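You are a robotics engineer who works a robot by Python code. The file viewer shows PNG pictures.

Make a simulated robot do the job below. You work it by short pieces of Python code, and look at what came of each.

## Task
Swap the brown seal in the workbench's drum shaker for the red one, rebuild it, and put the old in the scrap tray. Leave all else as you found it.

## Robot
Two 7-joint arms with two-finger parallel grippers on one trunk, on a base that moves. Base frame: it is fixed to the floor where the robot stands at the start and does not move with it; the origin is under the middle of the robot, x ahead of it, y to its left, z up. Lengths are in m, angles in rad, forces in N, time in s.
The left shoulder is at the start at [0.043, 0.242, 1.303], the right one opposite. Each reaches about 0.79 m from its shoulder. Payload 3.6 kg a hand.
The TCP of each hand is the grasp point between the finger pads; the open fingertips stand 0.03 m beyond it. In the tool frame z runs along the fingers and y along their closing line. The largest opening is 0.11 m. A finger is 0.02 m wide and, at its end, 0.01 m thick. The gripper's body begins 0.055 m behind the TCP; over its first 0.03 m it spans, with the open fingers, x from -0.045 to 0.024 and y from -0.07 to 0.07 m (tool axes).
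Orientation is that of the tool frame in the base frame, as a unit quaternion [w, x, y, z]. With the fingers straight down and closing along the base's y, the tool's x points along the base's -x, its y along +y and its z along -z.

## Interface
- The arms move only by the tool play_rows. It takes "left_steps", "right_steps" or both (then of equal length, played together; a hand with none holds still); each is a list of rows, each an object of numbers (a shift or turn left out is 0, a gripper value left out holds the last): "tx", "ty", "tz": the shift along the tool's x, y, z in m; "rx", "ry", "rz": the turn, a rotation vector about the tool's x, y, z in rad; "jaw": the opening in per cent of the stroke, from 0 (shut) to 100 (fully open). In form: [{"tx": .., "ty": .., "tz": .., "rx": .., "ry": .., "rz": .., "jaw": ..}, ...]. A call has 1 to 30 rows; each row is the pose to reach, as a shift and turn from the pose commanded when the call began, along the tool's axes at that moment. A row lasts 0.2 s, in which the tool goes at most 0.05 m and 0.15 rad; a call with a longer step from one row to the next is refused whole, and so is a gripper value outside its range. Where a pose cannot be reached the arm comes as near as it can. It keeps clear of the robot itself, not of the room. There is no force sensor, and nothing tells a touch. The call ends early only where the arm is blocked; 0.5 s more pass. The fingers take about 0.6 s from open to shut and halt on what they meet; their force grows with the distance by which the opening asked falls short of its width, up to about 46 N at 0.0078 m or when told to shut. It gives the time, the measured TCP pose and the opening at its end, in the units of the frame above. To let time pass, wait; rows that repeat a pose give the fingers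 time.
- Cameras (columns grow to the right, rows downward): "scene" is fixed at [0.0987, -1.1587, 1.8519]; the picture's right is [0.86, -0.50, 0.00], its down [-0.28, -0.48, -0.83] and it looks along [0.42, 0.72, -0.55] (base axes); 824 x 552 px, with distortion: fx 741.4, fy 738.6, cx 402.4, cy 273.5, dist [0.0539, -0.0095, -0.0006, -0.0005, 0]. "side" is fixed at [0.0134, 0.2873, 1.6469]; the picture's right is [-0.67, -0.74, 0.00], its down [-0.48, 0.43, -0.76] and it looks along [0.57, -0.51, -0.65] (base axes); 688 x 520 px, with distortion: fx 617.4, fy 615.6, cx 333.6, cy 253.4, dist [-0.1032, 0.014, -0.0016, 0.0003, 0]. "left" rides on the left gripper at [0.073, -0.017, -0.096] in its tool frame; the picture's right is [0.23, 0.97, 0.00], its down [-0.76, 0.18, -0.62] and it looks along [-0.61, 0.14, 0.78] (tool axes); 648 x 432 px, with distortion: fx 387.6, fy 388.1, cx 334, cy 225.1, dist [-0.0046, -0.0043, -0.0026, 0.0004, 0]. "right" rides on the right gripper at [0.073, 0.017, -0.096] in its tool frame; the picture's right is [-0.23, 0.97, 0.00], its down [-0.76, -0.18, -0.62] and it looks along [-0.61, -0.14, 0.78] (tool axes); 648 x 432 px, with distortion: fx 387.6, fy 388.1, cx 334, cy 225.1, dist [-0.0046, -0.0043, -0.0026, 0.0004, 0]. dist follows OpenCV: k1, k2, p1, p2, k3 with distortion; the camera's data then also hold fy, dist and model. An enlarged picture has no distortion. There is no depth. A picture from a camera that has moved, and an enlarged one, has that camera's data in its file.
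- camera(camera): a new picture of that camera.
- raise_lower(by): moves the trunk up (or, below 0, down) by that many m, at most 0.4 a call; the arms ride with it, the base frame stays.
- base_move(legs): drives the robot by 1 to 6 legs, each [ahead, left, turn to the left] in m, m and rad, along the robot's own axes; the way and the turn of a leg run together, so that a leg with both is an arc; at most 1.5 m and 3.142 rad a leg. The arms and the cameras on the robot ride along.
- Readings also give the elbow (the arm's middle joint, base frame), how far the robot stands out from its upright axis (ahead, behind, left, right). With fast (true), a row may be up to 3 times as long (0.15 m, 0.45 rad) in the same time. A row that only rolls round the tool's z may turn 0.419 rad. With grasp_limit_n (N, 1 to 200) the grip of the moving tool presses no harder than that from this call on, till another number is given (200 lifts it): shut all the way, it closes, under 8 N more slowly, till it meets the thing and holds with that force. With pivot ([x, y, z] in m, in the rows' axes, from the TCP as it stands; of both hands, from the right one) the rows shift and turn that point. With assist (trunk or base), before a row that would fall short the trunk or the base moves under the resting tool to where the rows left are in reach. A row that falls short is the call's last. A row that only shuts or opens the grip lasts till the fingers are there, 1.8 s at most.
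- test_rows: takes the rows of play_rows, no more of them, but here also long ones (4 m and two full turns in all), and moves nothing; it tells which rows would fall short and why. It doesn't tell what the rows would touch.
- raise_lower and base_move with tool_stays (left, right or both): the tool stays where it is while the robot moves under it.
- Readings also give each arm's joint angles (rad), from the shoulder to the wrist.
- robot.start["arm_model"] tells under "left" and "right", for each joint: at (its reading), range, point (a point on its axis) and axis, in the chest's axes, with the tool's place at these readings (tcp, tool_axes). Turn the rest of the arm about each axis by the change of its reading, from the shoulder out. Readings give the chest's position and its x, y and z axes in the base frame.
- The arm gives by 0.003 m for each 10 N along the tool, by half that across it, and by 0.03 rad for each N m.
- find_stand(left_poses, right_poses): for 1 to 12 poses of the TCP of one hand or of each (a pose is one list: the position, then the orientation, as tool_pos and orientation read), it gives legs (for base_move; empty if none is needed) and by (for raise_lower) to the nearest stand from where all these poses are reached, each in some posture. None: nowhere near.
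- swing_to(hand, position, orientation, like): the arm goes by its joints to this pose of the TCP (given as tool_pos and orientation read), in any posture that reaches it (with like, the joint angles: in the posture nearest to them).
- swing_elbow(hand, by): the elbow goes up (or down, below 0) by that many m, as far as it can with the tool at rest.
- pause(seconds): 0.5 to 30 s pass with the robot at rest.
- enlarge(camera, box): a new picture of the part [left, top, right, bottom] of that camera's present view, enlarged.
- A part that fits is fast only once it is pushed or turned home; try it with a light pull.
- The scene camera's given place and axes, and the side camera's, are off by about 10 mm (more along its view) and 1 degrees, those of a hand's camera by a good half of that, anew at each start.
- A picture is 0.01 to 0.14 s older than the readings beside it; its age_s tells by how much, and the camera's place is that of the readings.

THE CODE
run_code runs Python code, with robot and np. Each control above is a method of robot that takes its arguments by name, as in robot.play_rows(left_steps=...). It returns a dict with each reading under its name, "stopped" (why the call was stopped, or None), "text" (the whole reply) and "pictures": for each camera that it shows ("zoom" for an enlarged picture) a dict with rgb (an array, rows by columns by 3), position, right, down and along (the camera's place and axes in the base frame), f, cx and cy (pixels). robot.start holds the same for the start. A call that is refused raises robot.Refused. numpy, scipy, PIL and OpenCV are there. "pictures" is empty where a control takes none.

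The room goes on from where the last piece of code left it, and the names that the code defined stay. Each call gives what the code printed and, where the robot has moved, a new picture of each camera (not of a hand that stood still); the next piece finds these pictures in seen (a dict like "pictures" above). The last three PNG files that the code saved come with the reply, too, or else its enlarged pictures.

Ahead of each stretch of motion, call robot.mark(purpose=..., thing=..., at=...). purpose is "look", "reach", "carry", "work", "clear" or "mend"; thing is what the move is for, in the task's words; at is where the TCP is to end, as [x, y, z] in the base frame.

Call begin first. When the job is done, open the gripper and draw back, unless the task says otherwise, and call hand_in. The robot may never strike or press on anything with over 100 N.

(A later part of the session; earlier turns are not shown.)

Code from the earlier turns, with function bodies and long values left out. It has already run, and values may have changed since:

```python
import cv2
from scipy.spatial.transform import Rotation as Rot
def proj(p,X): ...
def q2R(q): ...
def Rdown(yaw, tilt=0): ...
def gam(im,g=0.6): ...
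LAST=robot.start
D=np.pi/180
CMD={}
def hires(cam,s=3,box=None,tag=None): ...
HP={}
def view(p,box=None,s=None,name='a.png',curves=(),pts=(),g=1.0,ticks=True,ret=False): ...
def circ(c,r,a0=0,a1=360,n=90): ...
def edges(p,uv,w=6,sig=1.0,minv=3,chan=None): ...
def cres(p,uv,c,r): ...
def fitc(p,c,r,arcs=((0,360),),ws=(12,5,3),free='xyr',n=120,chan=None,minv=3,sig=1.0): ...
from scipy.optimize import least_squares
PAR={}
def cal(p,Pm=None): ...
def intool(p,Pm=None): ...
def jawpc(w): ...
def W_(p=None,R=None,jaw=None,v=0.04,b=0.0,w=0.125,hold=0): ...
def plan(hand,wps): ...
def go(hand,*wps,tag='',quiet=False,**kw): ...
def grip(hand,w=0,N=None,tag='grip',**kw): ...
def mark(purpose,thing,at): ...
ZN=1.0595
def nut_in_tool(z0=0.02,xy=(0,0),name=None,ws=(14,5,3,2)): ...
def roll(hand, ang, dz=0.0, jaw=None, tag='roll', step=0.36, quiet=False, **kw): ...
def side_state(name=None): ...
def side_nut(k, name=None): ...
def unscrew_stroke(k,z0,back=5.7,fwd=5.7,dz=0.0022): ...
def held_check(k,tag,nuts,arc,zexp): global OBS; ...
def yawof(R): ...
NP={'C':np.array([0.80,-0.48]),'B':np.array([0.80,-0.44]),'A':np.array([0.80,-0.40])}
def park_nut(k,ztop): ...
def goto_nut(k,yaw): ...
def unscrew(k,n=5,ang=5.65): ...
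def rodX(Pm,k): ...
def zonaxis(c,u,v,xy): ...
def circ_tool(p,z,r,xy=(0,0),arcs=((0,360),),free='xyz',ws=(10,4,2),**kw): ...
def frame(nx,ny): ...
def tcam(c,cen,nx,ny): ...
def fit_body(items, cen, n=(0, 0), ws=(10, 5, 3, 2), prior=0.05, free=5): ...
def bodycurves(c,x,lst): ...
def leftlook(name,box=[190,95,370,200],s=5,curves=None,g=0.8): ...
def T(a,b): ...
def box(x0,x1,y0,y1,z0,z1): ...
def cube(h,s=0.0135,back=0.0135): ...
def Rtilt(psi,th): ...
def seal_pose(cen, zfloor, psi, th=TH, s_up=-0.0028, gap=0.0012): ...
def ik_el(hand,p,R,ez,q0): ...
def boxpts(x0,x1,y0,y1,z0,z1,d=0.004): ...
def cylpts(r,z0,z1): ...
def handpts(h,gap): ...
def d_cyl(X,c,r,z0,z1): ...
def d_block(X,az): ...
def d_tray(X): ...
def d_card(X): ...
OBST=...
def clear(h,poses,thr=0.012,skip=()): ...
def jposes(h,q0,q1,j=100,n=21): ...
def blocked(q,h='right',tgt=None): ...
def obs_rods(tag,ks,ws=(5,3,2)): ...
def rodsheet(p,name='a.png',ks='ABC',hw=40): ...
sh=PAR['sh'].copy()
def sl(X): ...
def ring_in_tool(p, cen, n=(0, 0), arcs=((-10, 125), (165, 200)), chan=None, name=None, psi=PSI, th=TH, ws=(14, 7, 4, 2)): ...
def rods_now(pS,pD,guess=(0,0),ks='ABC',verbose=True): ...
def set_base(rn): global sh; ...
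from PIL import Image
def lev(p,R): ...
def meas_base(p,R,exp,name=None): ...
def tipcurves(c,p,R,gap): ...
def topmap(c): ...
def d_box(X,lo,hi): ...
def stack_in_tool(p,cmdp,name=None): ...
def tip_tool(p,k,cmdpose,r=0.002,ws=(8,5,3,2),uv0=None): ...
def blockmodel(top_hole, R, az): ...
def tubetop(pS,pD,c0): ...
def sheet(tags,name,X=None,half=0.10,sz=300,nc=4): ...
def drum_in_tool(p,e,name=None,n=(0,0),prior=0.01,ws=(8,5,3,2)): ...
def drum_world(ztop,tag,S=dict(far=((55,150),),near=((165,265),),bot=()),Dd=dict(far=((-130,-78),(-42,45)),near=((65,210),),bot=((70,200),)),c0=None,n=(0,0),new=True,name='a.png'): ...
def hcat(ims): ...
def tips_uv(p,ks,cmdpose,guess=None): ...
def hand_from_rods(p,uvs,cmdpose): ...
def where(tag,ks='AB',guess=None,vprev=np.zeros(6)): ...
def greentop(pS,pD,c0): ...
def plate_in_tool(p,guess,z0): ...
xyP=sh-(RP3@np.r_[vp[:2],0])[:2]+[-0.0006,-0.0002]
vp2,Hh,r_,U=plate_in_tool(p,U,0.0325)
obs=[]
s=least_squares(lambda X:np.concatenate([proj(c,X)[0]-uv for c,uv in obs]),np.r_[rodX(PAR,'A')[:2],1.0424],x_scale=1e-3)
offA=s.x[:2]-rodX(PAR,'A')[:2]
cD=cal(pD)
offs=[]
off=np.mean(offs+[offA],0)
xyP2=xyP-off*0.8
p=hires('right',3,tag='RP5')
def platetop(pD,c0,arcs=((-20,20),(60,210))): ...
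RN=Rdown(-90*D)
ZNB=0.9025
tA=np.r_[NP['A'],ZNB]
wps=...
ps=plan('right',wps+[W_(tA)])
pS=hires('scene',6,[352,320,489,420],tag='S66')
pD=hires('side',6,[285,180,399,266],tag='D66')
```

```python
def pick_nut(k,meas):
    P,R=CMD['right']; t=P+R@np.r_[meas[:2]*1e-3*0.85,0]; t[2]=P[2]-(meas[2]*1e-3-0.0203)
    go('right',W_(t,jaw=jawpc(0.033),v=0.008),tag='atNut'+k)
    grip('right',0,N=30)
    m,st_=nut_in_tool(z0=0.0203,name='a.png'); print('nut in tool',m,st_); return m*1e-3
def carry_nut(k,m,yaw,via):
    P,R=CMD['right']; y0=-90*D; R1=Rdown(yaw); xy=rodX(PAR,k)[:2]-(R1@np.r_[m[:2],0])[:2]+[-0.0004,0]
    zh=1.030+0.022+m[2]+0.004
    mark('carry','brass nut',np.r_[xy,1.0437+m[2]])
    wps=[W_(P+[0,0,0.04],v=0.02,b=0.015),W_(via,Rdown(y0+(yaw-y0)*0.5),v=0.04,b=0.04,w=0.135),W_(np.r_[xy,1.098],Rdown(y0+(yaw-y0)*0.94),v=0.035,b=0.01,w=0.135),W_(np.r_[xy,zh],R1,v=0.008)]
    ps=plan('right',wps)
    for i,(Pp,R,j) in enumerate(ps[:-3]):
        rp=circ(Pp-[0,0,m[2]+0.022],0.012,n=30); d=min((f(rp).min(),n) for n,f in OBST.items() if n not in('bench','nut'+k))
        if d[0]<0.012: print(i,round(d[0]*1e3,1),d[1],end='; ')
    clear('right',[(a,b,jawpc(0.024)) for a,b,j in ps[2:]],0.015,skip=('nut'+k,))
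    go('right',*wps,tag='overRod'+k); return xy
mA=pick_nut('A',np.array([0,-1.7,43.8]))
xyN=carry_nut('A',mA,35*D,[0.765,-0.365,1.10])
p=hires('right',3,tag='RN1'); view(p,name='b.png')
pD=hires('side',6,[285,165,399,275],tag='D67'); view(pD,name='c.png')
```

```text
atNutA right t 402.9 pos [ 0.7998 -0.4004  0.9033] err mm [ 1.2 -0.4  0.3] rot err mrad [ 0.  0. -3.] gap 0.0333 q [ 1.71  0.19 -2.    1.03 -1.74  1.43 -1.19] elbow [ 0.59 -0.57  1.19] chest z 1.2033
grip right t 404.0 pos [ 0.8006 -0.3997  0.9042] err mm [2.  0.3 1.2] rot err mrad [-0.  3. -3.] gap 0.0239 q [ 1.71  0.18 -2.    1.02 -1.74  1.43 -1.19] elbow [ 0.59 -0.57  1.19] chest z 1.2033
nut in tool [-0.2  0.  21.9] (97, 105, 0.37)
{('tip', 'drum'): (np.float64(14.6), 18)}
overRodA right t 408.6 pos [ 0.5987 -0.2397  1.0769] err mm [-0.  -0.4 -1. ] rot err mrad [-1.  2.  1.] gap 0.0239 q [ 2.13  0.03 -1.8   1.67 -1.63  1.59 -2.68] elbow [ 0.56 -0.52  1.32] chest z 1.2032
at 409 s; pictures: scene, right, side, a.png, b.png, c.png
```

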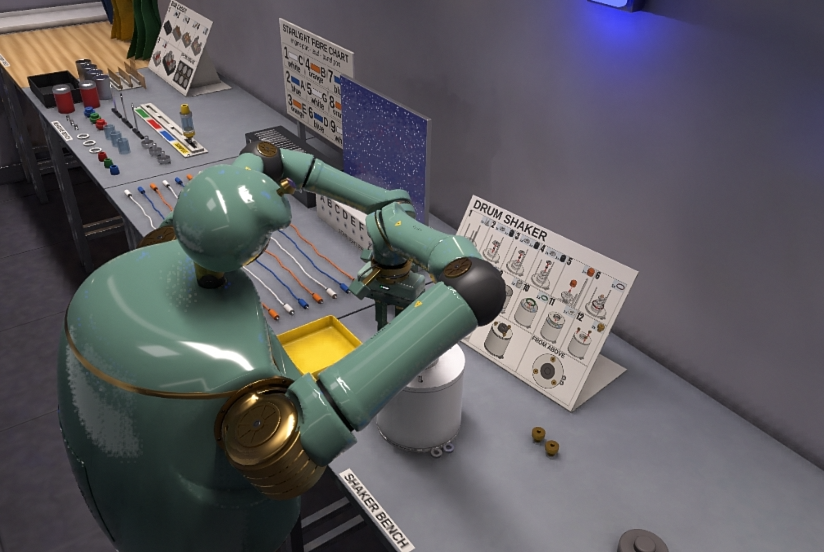

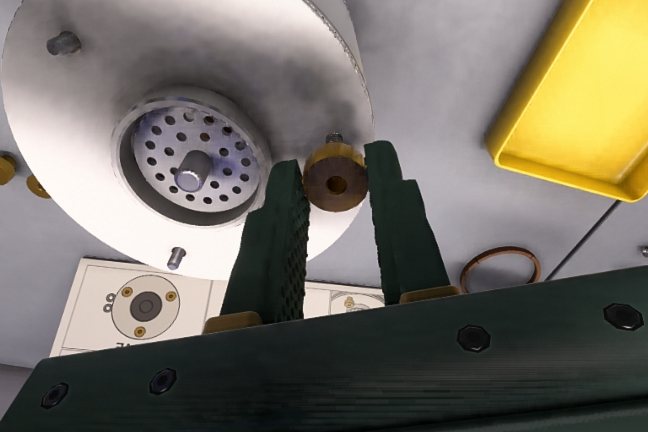

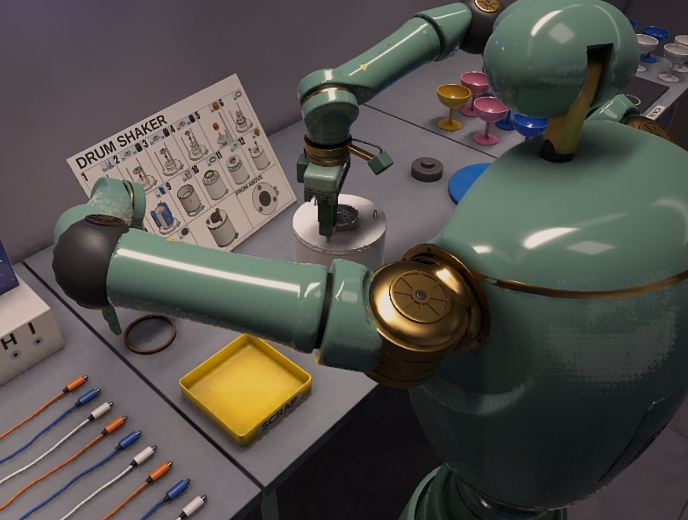

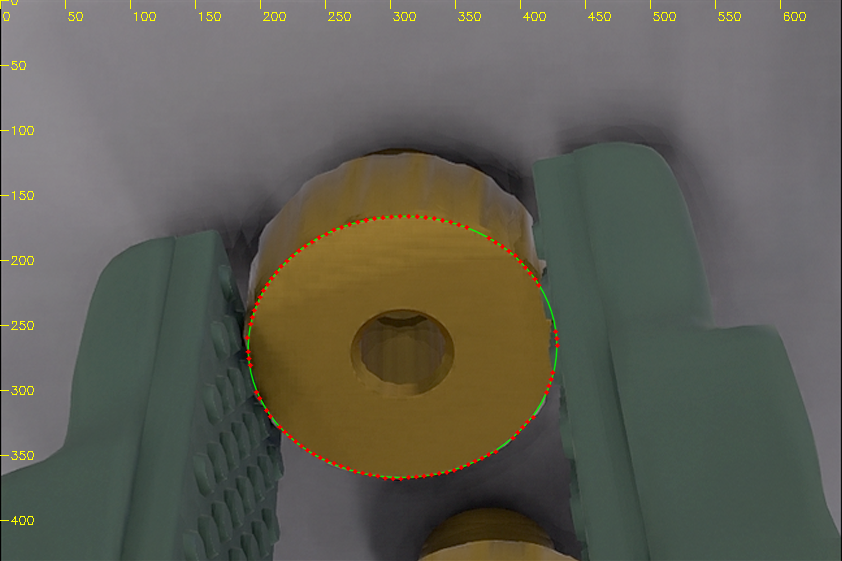

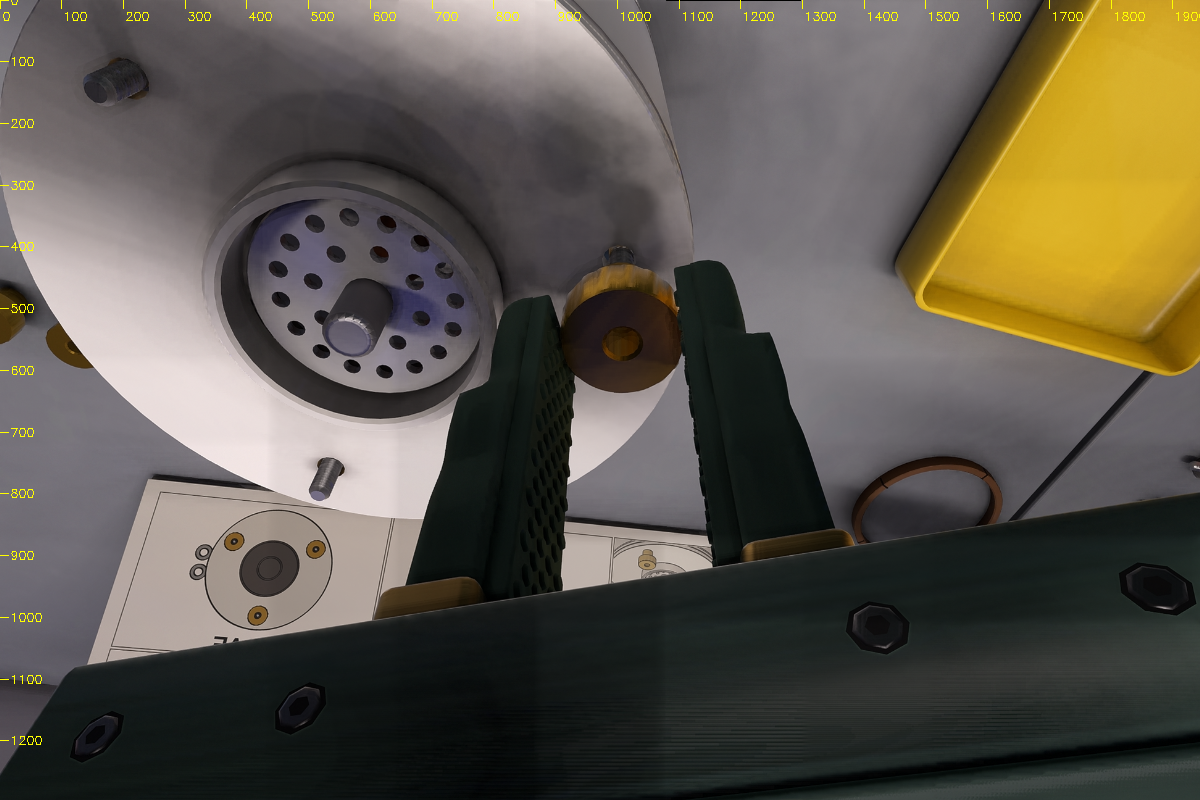

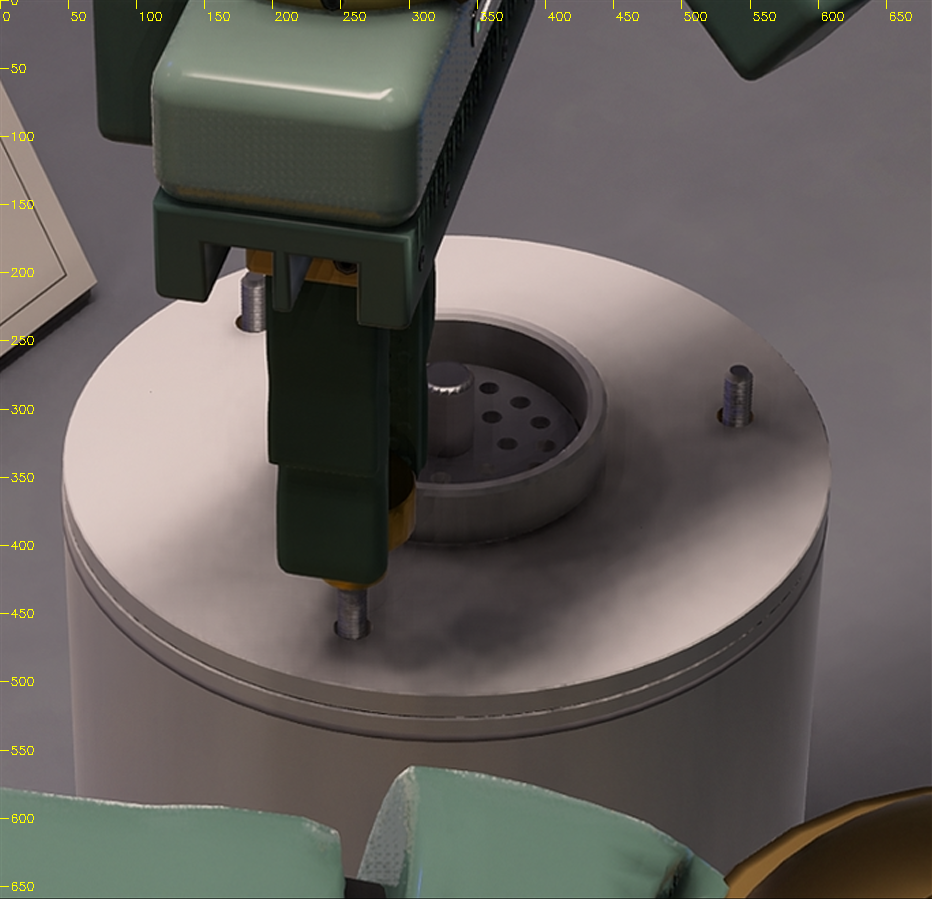

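```python
PC=sh+[0.0006,-0.0001]
def hand_loc(p,ks,name=None,v0=np.zeros(6)):
    ct=intool(p); P,R=CMD['right']; H,W=p['rgb'].shape[:2]
    def cam(v):
        R2=Rot.from_rotvec(v[3:]).as_matrix()@R; c=dict(ct); c['position']=P+v[:3]+R2@ct['position']
        for k in('right','down','along'): c[k]=R2@ct[k]
        return c
    v=v0.copy()
    for w in (10,5,3):
        c=cam(v); E=edges(c,proj(c,circ(np.r_[PC,1.0172],0.0797,0,360,150)),w)
        T={}
        for k in ks:
            try:
                x,_,st_=fitc(c,rodX(PAR,k),0.002,ws=(max(w-4,3),3,2),free='xy',n=40)
                if st_[0]>=26 and st_[2]<0.4: T[k]=proj(c,x[:3])[0]
            except Exception: pass
        f=lambda y:np.concatenate([cres(cam(y),E,np.r_[PC,1.0172],0.0797)/3]+[(proj(cam(y),rodX(PAR,k))[0]-uv)/0.7 for k,uv in T.items()]+[y[3:]/0.003,y[:3]/0.004])
        s=least_squares(f,v,loss='cauchy',f_scale=1.0,x_scale=1e-3); v=s.x
    c=cam(v)
    if name: view(p,name=name,curves=[proj(c,circ(np.r_[PC,1.0172],0.0797))]+[proj(c,circ(rodX(PAR,k),0.002)) for k in 'ABC']+[proj(c,circ(np.r_[rodX(PAR,k)[:2],1.0178],0.003)) for k in 'ABC'],pts=[E],g=0.7)
    print('hand err',(v*1e3).round(2),list(T),len(E)); return v
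def nut_off(k,m,v):
    P,R=CMD['right']; X=P+v[:3]+Rot.from_rotvec(v[3:]).as_matrix()@R@(m+[0,0,0.022]); print('nut bottom - rod tip',((X-rodX(PAR,k))*1e3).round(2)); return (X-rodX(PAR,k))
v=hand_loc(p,'BC','a.png'); m,st_=nut_in_tool(z0=0.0219); print(m,st_); off=nut_off('A',m*1e-3,v)
cD=cal(pD); view(pD,[180,330,340,500],name='b.png',g=0.6,curves=[proj(cD,circ(rodX(PAR,'A')+off,0.007)),proj(cD,circ(rodX(PAR,'A')+off+[0,0,0.011],0.0121)),proj(cD,circ(rodX(PAR,'A')+off+[0,0,0.022],0.0121))])
```

```text
hand err [ 0.3  -0.44 -0.87  2.1   4.14 -0.04] ['B', 'C'] 85
[ 1.7  0.4 19.3] (66, 81, 0.49)
nut bottom - rod tip [-2.06 -1.11  5.34]
at 409 s; pictures: a.png, b.png
```

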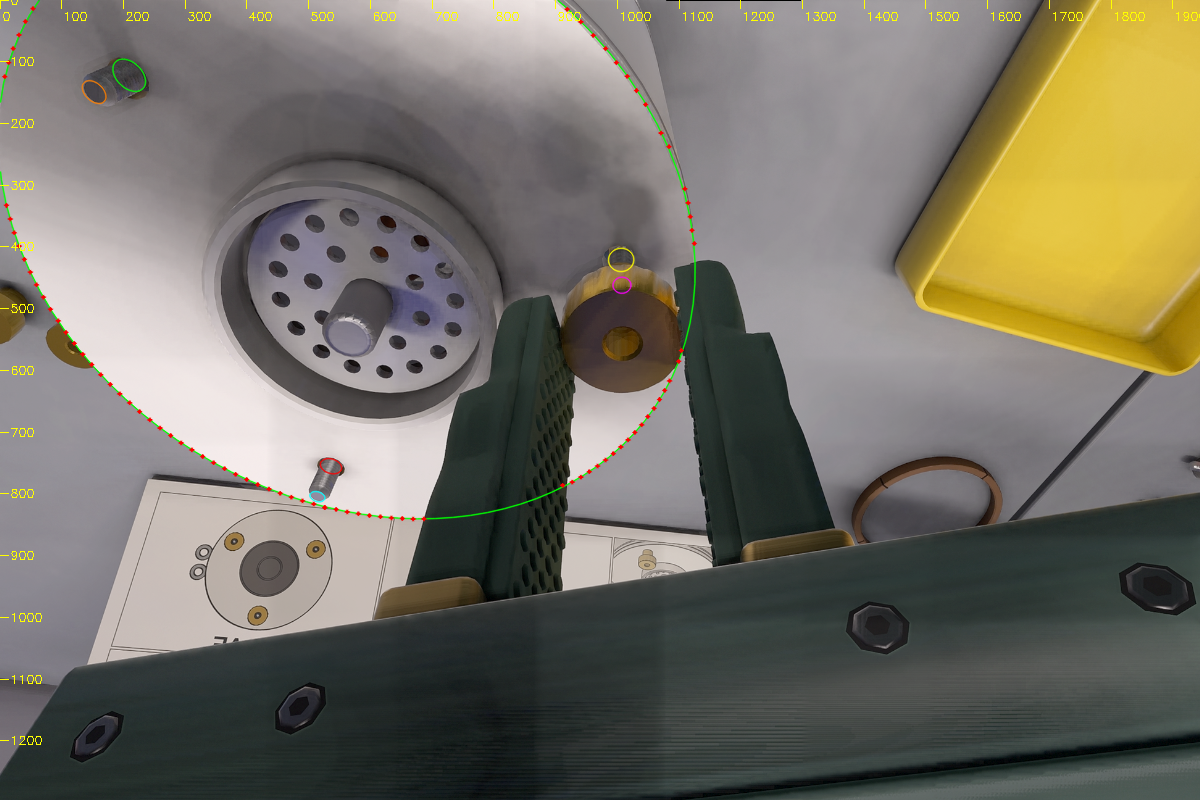

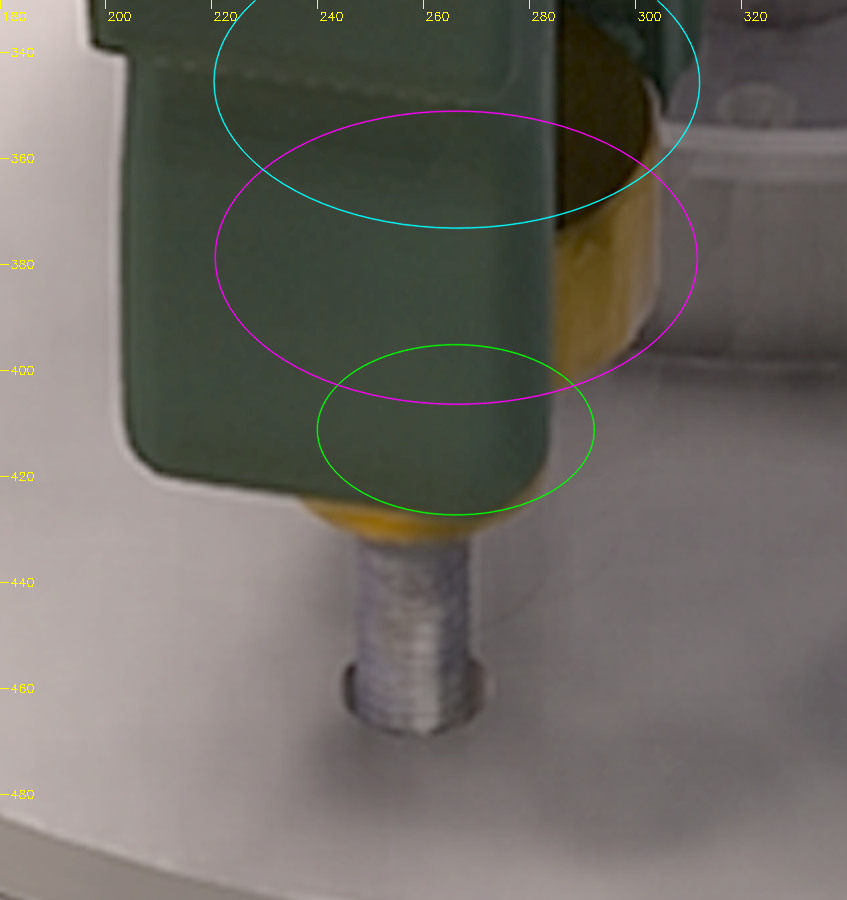

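```python
off=nut_off('A',mA,v)
xyN2=xyN-off[:2]*0.7
mark('work','brass nut',np.r_[xyN2,1.0615])
go('right',W_(np.r_[xyN2,1.0648],v=0.003),tag='nutOnA')
p=hires('right',3,tag='RN2'); v=hand_loc(p,'BC'); nut_off('A',mA,v); print(nut_in_tool(z0=0.0219,name='a.png'))
pD=hires('side',6,[285,180,399,266],tag='D68'); view(pD,[180,240,340,410],name='b.png',g=0.6)
```

```text
nut bottom - rod tip [-0.29 -0.34  2.73]
nutOnA right t 410.0 pos [ 0.5992 -0.2386  1.0673] err mm [0.3 0.5 2.5] rot err mrad [-1.  2. -3.] gap 0.0239 q [ 2.11  0.02 -1.81  1.68 -1.64  1.58 -2.67] elbow [ 0.56 -0.52  1.32] chest z 1.2029
hand err [ 0.07 -0.56  2.06  1.89  8.5   0.81] ['B', 'C'] 78
nut bottom - rod tip [-0.5  -0.24 -7.44]
(array([ 1.9,  0.4, 19.3]), (69, 84, 0.47))
at 410 s; pictures: scene, right, side, a.png, b.png
```

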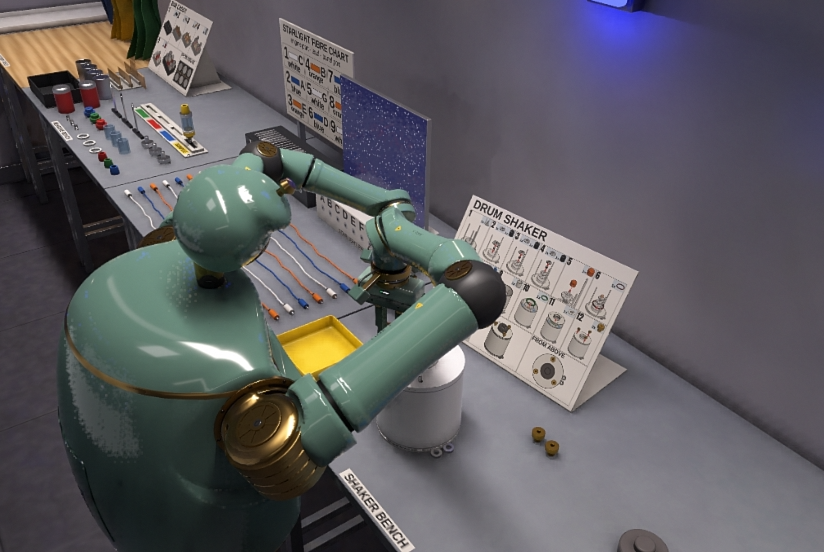

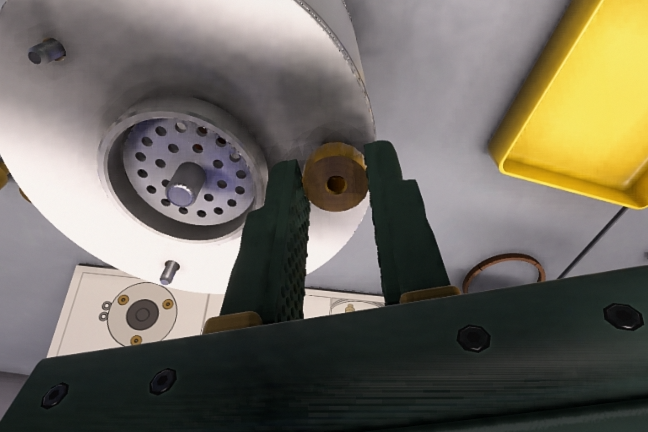

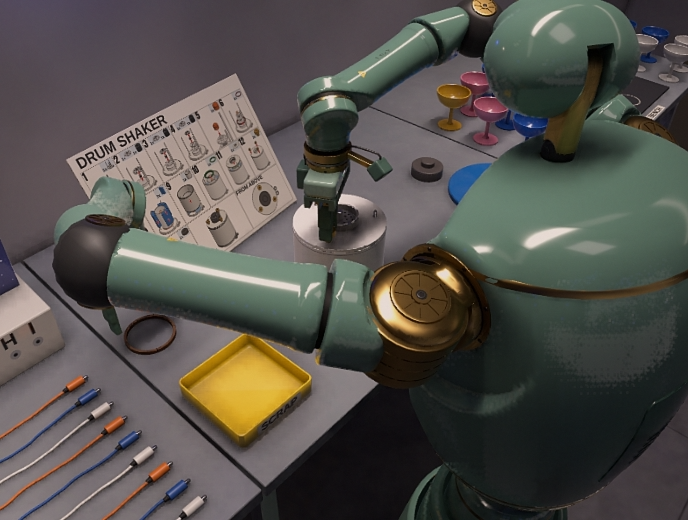

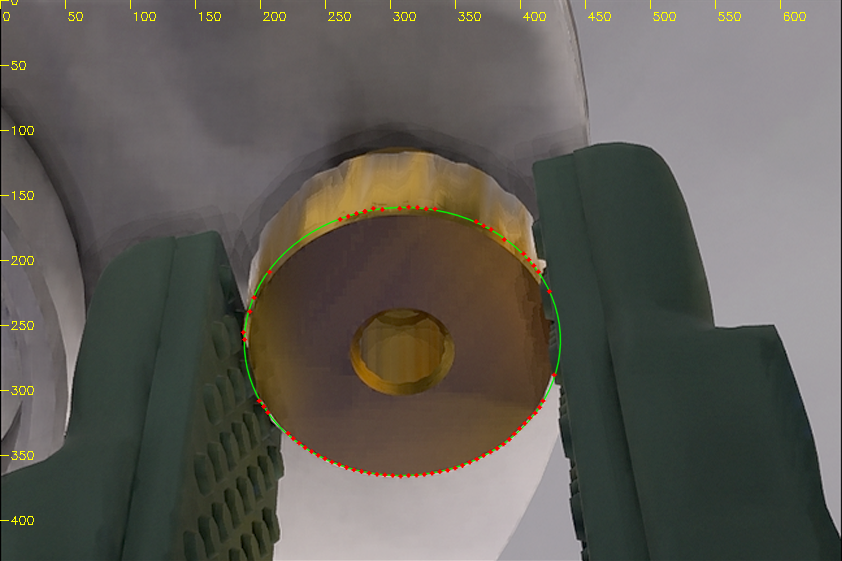

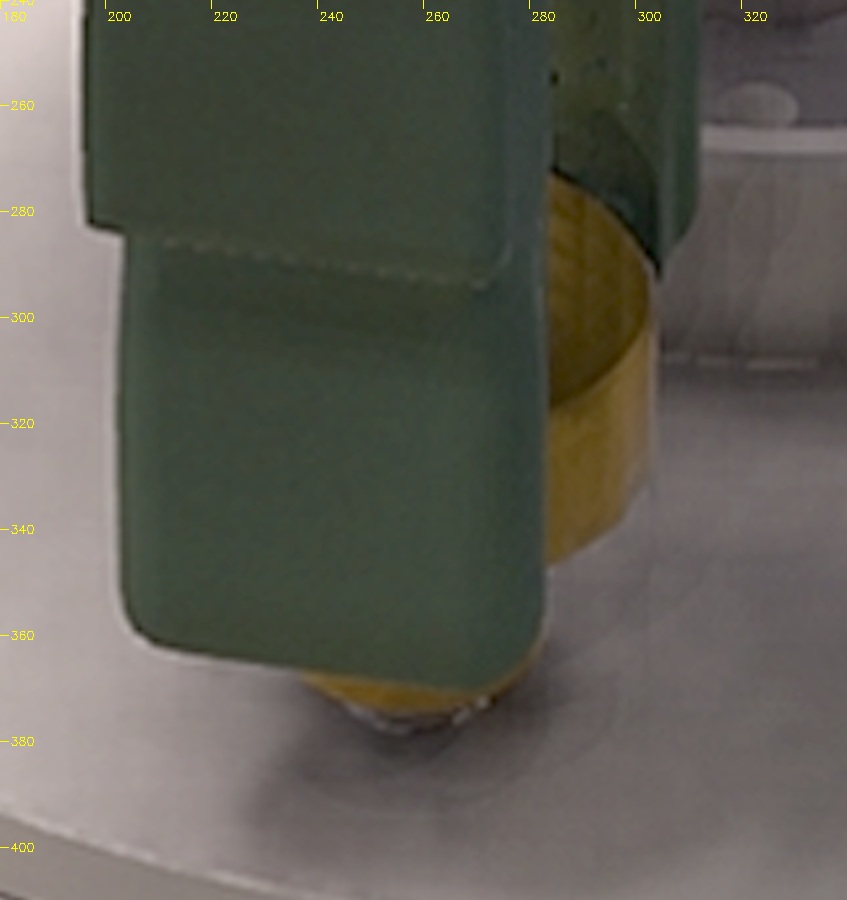

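```python
def nut_h(k,name=None,g=0.0):
    # height of nut k's top over its tight height, from the hole in its top (side camera)
    pD=hires('side',6,[285,180,399,266]); c=cal(pD); X=np.r_[rodX(PAR,k)[:2],1.0394+g]
    x,uv,st_=fitc(c,X,0.0121,arcs=[(-110,120)],ws=(6,4,2),free='z')
    if name: u=proj(c,X)[0]; view(pD,[u[0]-100,u[1]-70,u[0]+100,u[1]+110],s=4,name=name,g=0.6,curves=[proj(c,circ(x[:3],0.0121))],pts=[uv])
    return round((x[2]-1.0394)*1e3,2),st_
roll('right',-5.6,dz=-0.0005,step=0.4,tag='A1')
p=hires('right',3,tag='RN3'); v=hand_loc(p,'BC','a.png'); nut_off('A',mA,v)
print(nut_h('A','b.png',0.004))
```

```text
A1 right t 413.4 pos [ 0.5983 -0.2393  1.0642] err mm [-0.6 -0.2 -0.1] rot err mrad [-4. -1.  1.] gap 0.0239 q [ 1.91  0.05 -1.61  1.68 -1.96  1.85  2.88] elbow [ 0.58 -0.53  1.26] chest z 1.2043
numpy/_core/_methods.py:222: RuntimeWarning: Degrees of freedom <= 0 for slice
  ret = _var(a, axis=axis, dtype=dtype, out=out, ddof=ddof,
numpy/_core/_methods.py:180: RuntimeWarning: invalid value encountered in divide
  arrmean = um.true_divide(arrmean, div, out=arrmean,
numpy/_core/_methods.py:214: RuntimeWarning: invalid value encountered in scalar divide
  ret = ret.dtype.type(ret / rcount)
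hand err [ 0.09 -0.44  1.33 -1.44 -0.02  0.77] ['B'] 53
nut bottom - rod tip [-0.22 -0.18 -8.67]
(np.float64(3.51), (27, 30, 0.13))
at 413 s; pictures: scene, right, side, a.png, b.png
```

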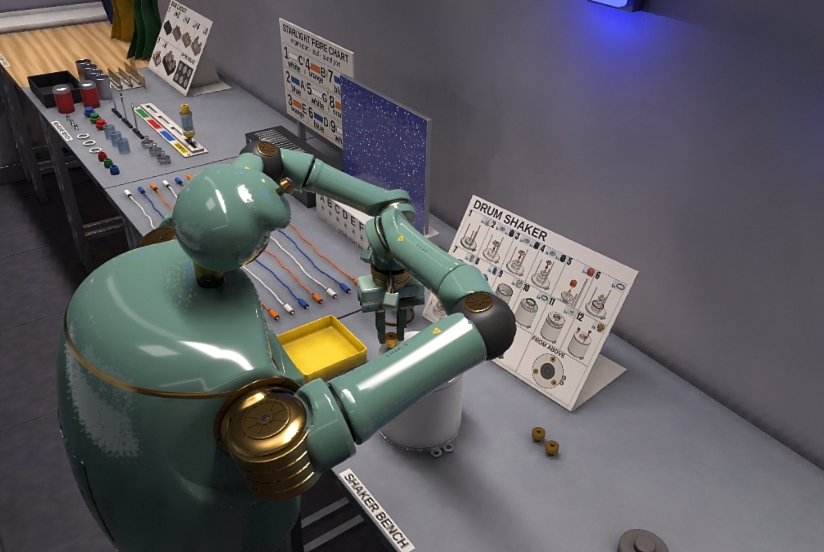

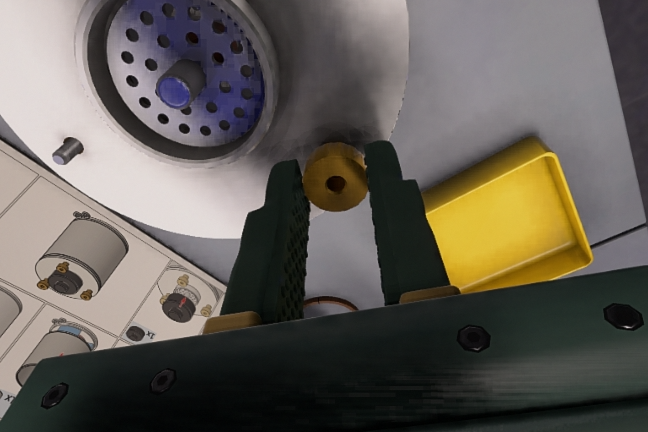

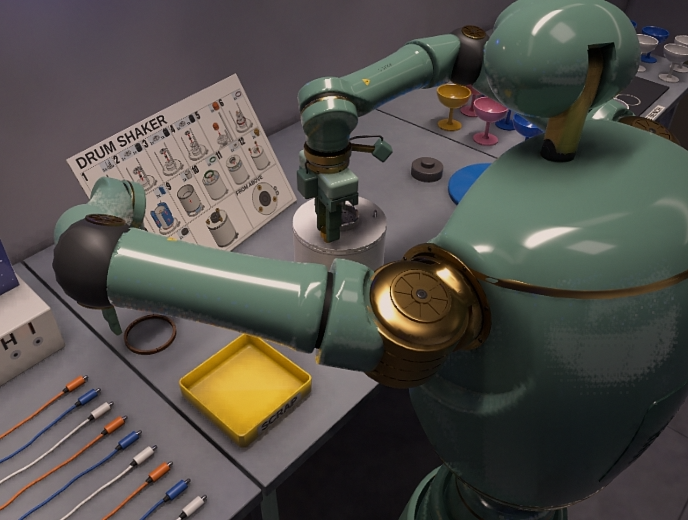

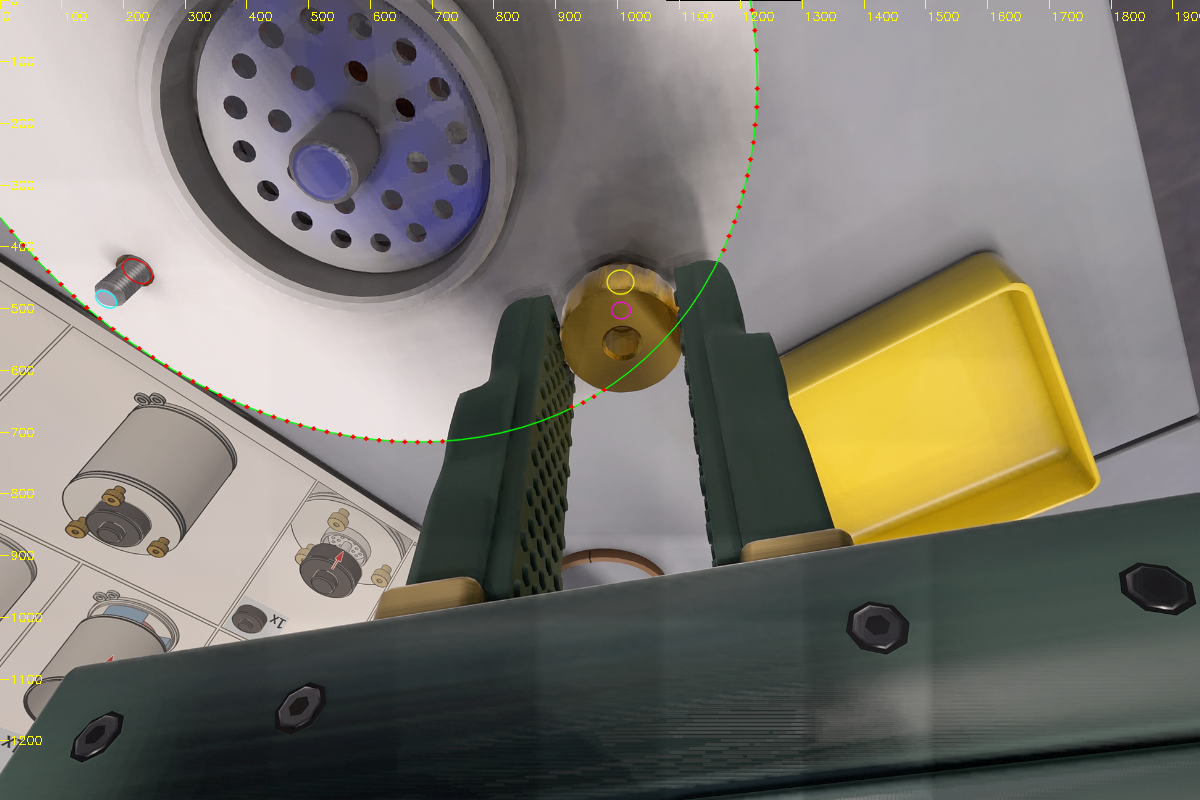

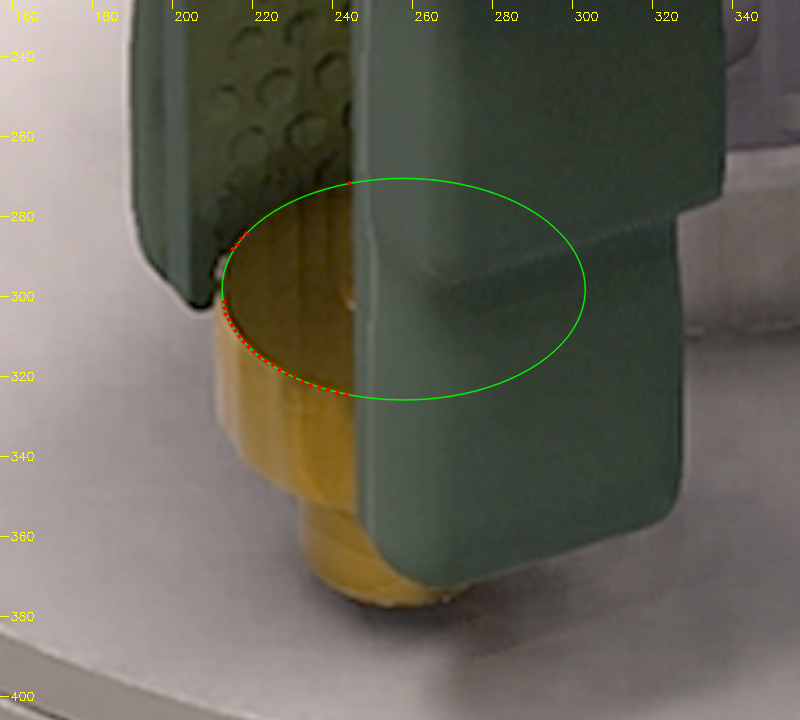

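```python
import warnings; warnings.filterwarnings('ignore')
def rewind(h,ang=5.6):
    grip('right',0.032,quiet=True); z0=max(1.0394+h+0.0207,1.0618)
    roll('right',ang,dz=z0-CMD['right'][0][2],step=0.4,quiet=True)
def stroke(k,h,ang=5.6,N=30,tag=''):
    rewind(h); grip('right',0,N=N,quiet=True); roll('right',-ang,dz=-ang/6.283*0.001,step=0.4,tag=tag)
    r=nut_h(k,g=h-ang/6.283*0.001); print('   height left',r); return r[0]*1e-3
h=0.0035
for i in (2,3,4): h=stroke('A',h,tag='A%d'%i)
pD=hires('side',6,[285,180,399,266],tag='D69'); print(rods_now(None,pD,ks='BC')); nut_h('A','b.png',h)
```

```text
A2 right t 422.2 pos [ 0.5986 -0.2395  1.0635] err mm [-0.3 -0.4  0.8] rot err mrad [ 0.  0. -4.] gap 0.0241 q [ 1.9   0.05 -1.61  1.68 -1.96  1.84  2.89] elbow [ 0.58 -0.53  1.26] chest z 1.2063
   height left (np.float64(2.68), (32, 38, 0.17))
A3 right t 430.7 pos [ 0.5997 -0.2376  1.0621] err mm [0.8 1.5 0.2] rot err mrad [0. 3. 0.] gap 0.0235 q [ 1.91  0.05 -1.62  1.68 -1.95  1.83  2.88] elbow [ 0.58 -0.53  1.26] chest z 1.2029
   height left (np.float64(1.77), (26, 29, 0.27))
A4 right t 438.8 pos [ 0.5983 -0.2398  1.0626] err mm [-0.6 -0.7  1.6] rot err mrad [-7.  2. -4.] gap 0.0237 q [ 1.93  0.04 -1.64  1.68 -1.92  1.8   2.9 ] elbow [ 0.58 -0.53  1.27] chest z 1.2032
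   height left (np.float64(0.87), (24, 28, 0.42))
B []
C [array([0. , 0.1])]
{'C': array([ 0.5981, -0.3462])}
at 439 s; pictures: scene, right, side, b.png
```

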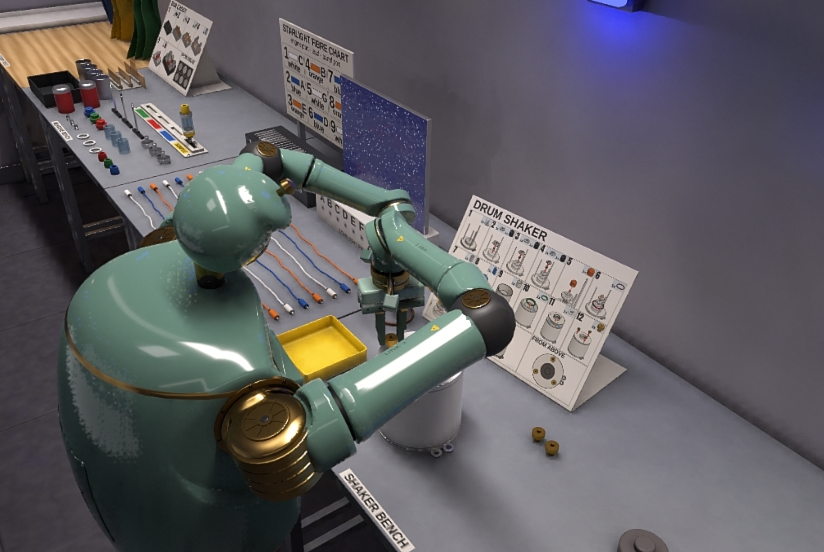

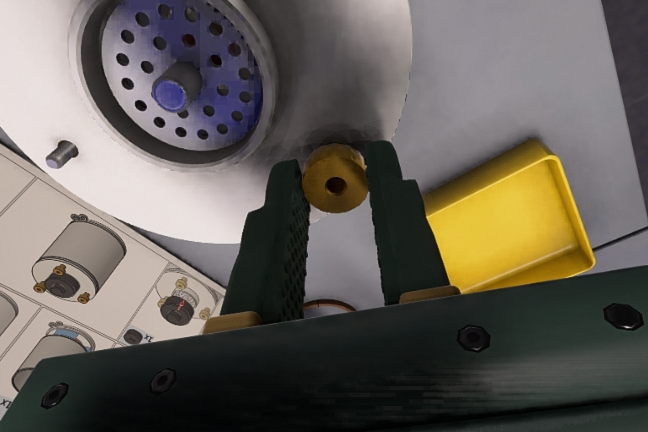

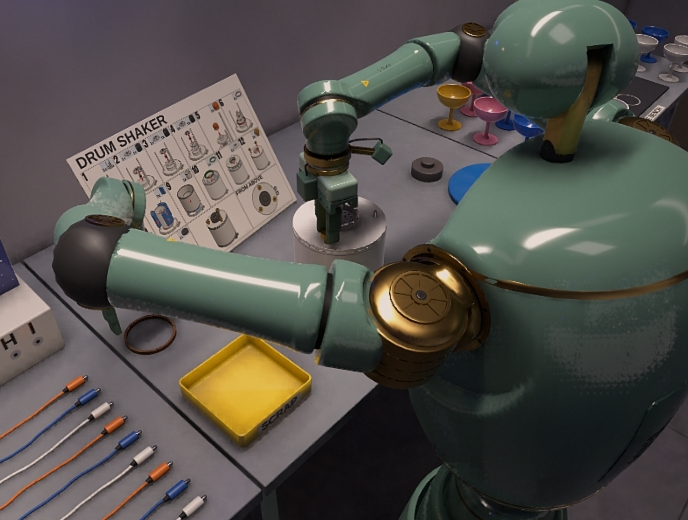

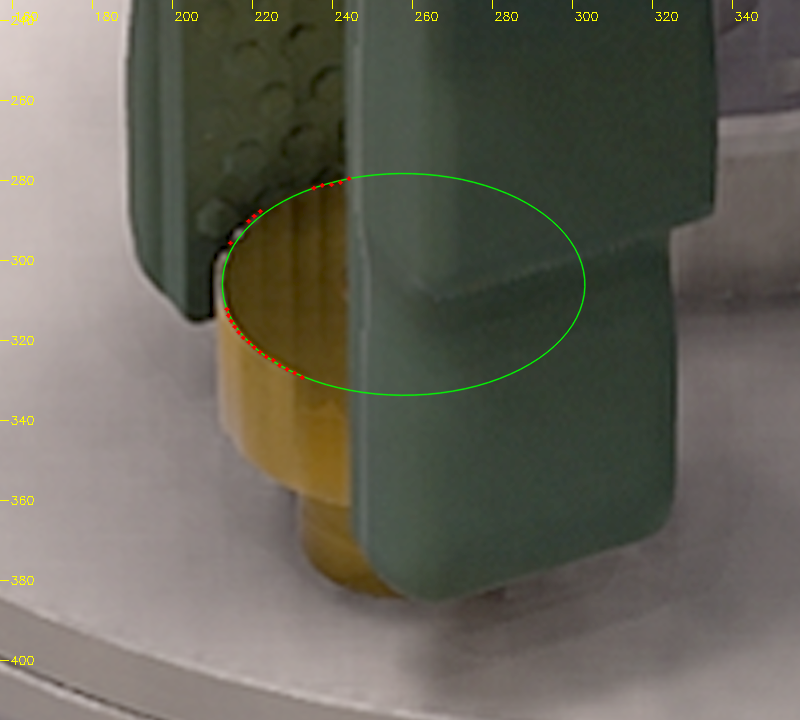

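```python
def rod0(k): a={'B':-0.5,'A':119.5,'C':-120.5}[k]*D; return np.array([0.6287,-0.2919])+0.0619*np.array([np.cos(a),np.sin(a)])
for t in('D2','D4'):
    c=cal(HP[t])
    for k in 'ABC':
        o=[]
        for arcs in([(-110,120)],[(45,110)],[(170,235)],[(70,200)],[(-110,20)]):
            x,uv,st_=fitc(c,np.r_[rod0(k),1.0394],0.0121,arcs=arcs,ws=(6,4,2),free='z'); o.append((round(float(x[2]-1.0394)*1e3,2),st_[0]))
        print(t,k,o)
c=cal(pD); x,uv,st_=fitc(c,np.r_[rodX(PAR,'A')[:2],1.040],0.0121,arcs=[(45,110)],ws=(6,4,2),free='z'); print('now',(x[2]-1.0394)*1e3,st_)
u=proj(cal(HP['D4']),np.r_[rod0('A'),1.0394])[0]; u2=proj(c,np.r_[rodX(PAR,'A')[:2],1.0394])[0]
def crop(p,u,s=4): 
    M=np.array([[s,0,-(u[0]-70)*s],[0,s,-(u[1]-50)*s]]); return gam(cv2.warpAffine(p['rgb'],M,(140*s,150*s),flags=cv2.INTER_CUBIC),0.6)
im=hcat([crop(HP['D4'],u),crop(pD,u2)]).copy()
for y in range(0,600,40): cv2.line(im,(0,y),(1120,y),(0,255,255),1)
Image.fromarray(im).save('a.png')
```

```text
D2 A [(0.55, 71), (0.46, 19), (0.79, 17), (0.6, 24), (0.54, 43)]
D2 B [(0.32, 76), (0.54, 21), (0.28, 17), (0.44, 36), (0.29, 43)]
D2 C [(0.4, 71), (0.38, 16), (0.58, 14), (0.48, 22), (0.39, 43)]
D4 A [(0.54, 70), (0.44, 16), (0.83, 18), (0.58, 22), (0.54, 43)]
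D4 B [(0.32, 75), (0.53, 21), (0.3, 20), (0.44, 43), (0.3, 43)]
D4 C [(0.39, 63), (0.33, 10), (0.59, 16), (0.49, 27), (0.38, 43)]
now 0.8532960538250034 (14, 14, 0.11)
at 439 s; pictures: a.png
```

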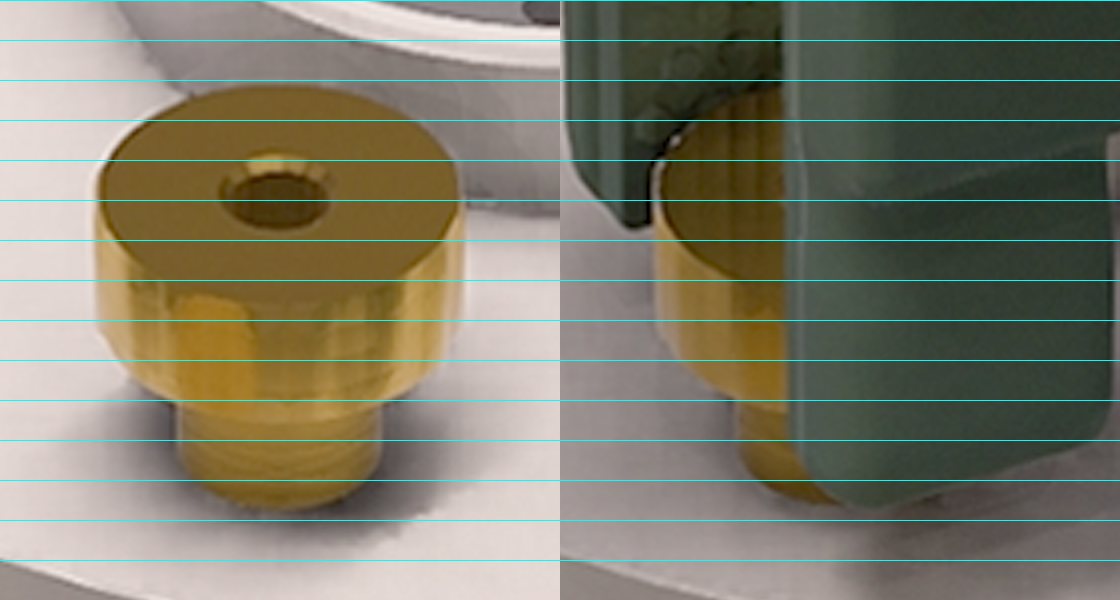

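```python
def shaker_moved(ks):
    pD=hires('side',6,[285,180,399,266]); c=cal(pD); o={}
    for k in ks:
        try:
            x,e,st_=fitc(c,rodX(PAR,k),0.002,ws=(6,4,3,2),n=40,free='xy')
            if st_[0]>=22: o[k]=((x[:2]-rodX(PAR,k)[:2])*1e3).round(1)
        except Exception: pass
    x,uv,st_=fitc(c,np.r_[PC,1.0173],0.0792,arcs=((-30,20),(60,260)),ws=(12,6,3,2),free='xy'); o['plate']=((x[:2]-PC)*1e3).round(1)
    return o
def twist(): return round(float(Rot.from_matrix(q2R(LAST['right_orientation'])@CMD['right'][1].T).as_rotvec()[2]*1e3),1)
base0=shaker_moved('BC'); print(base0)
rewind(0.0008,4.0); grip('right',0,N=30,quiet=True)
roll('right',-2.1,dz=-0.0003,step=0.36,quiet=True); tot=2.1; print(tot,twist(),shaker_moved('BC'),nut_h('A',g=0.0005))
for i in range(6):
    roll('right',-0.15,step=0.15,quiet=True); tot+=0.15; sm=shaker_moved('BC'); print(round(tot,2),twist(),sm,nut_h('A',g=0.0005))
    if np.abs(sm['plate']-base0['plate']).max()>0.7 or twist()>14: break
```

```text
{'C': array([0. , 0.1]), 'plate': array([-0.1,  0. ])}
2.1 1.5 {'C': array([-0.1,  0.1]), 'plate': array([-0.2, -0. ])} (np.float64(0.5), (9, 9, 0.08))
2.25 -6.5 {'C': array([-0. ,  0.1]), 'plate': array([-0.2, -0.1])} (np.float64(0.51), (17, 17, 0.15))
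2.4 -1.2 {'C': array([-0.1,  0.1]), 'plate': array([-0.2, -0. ])} (np.float64(0.49), (36, 36, 0.32))
2.55 -3.1 {'C': array([-0.1,  0.1]), 'plate': array([-0.2, -0. ])} (np.float64(0.46), (47, 47, 0.32))
2.7 -1.1 {'C': array([-0. ,  0.1]), 'plate': array([-0.2, -0. ])} (np.float64(0.44), (60, 60, 0.39))
2.85 -2.2 {'C': array([-0.1,  0.1]), 'plate': array([-0.1,  0.1])} (np.float64(0.42), (69, 72, 0.37))
3.0 -1.9 {'C': array([-0.1,  0.1]), 'plate': array([-0.1,  0.1])} (np.float64(0.42), (61, 64, 0.4))
at 449 s; pictures: scene, right, side, 2095_zoom.png, 2097_zoom.png, 2098_zoom.png
```

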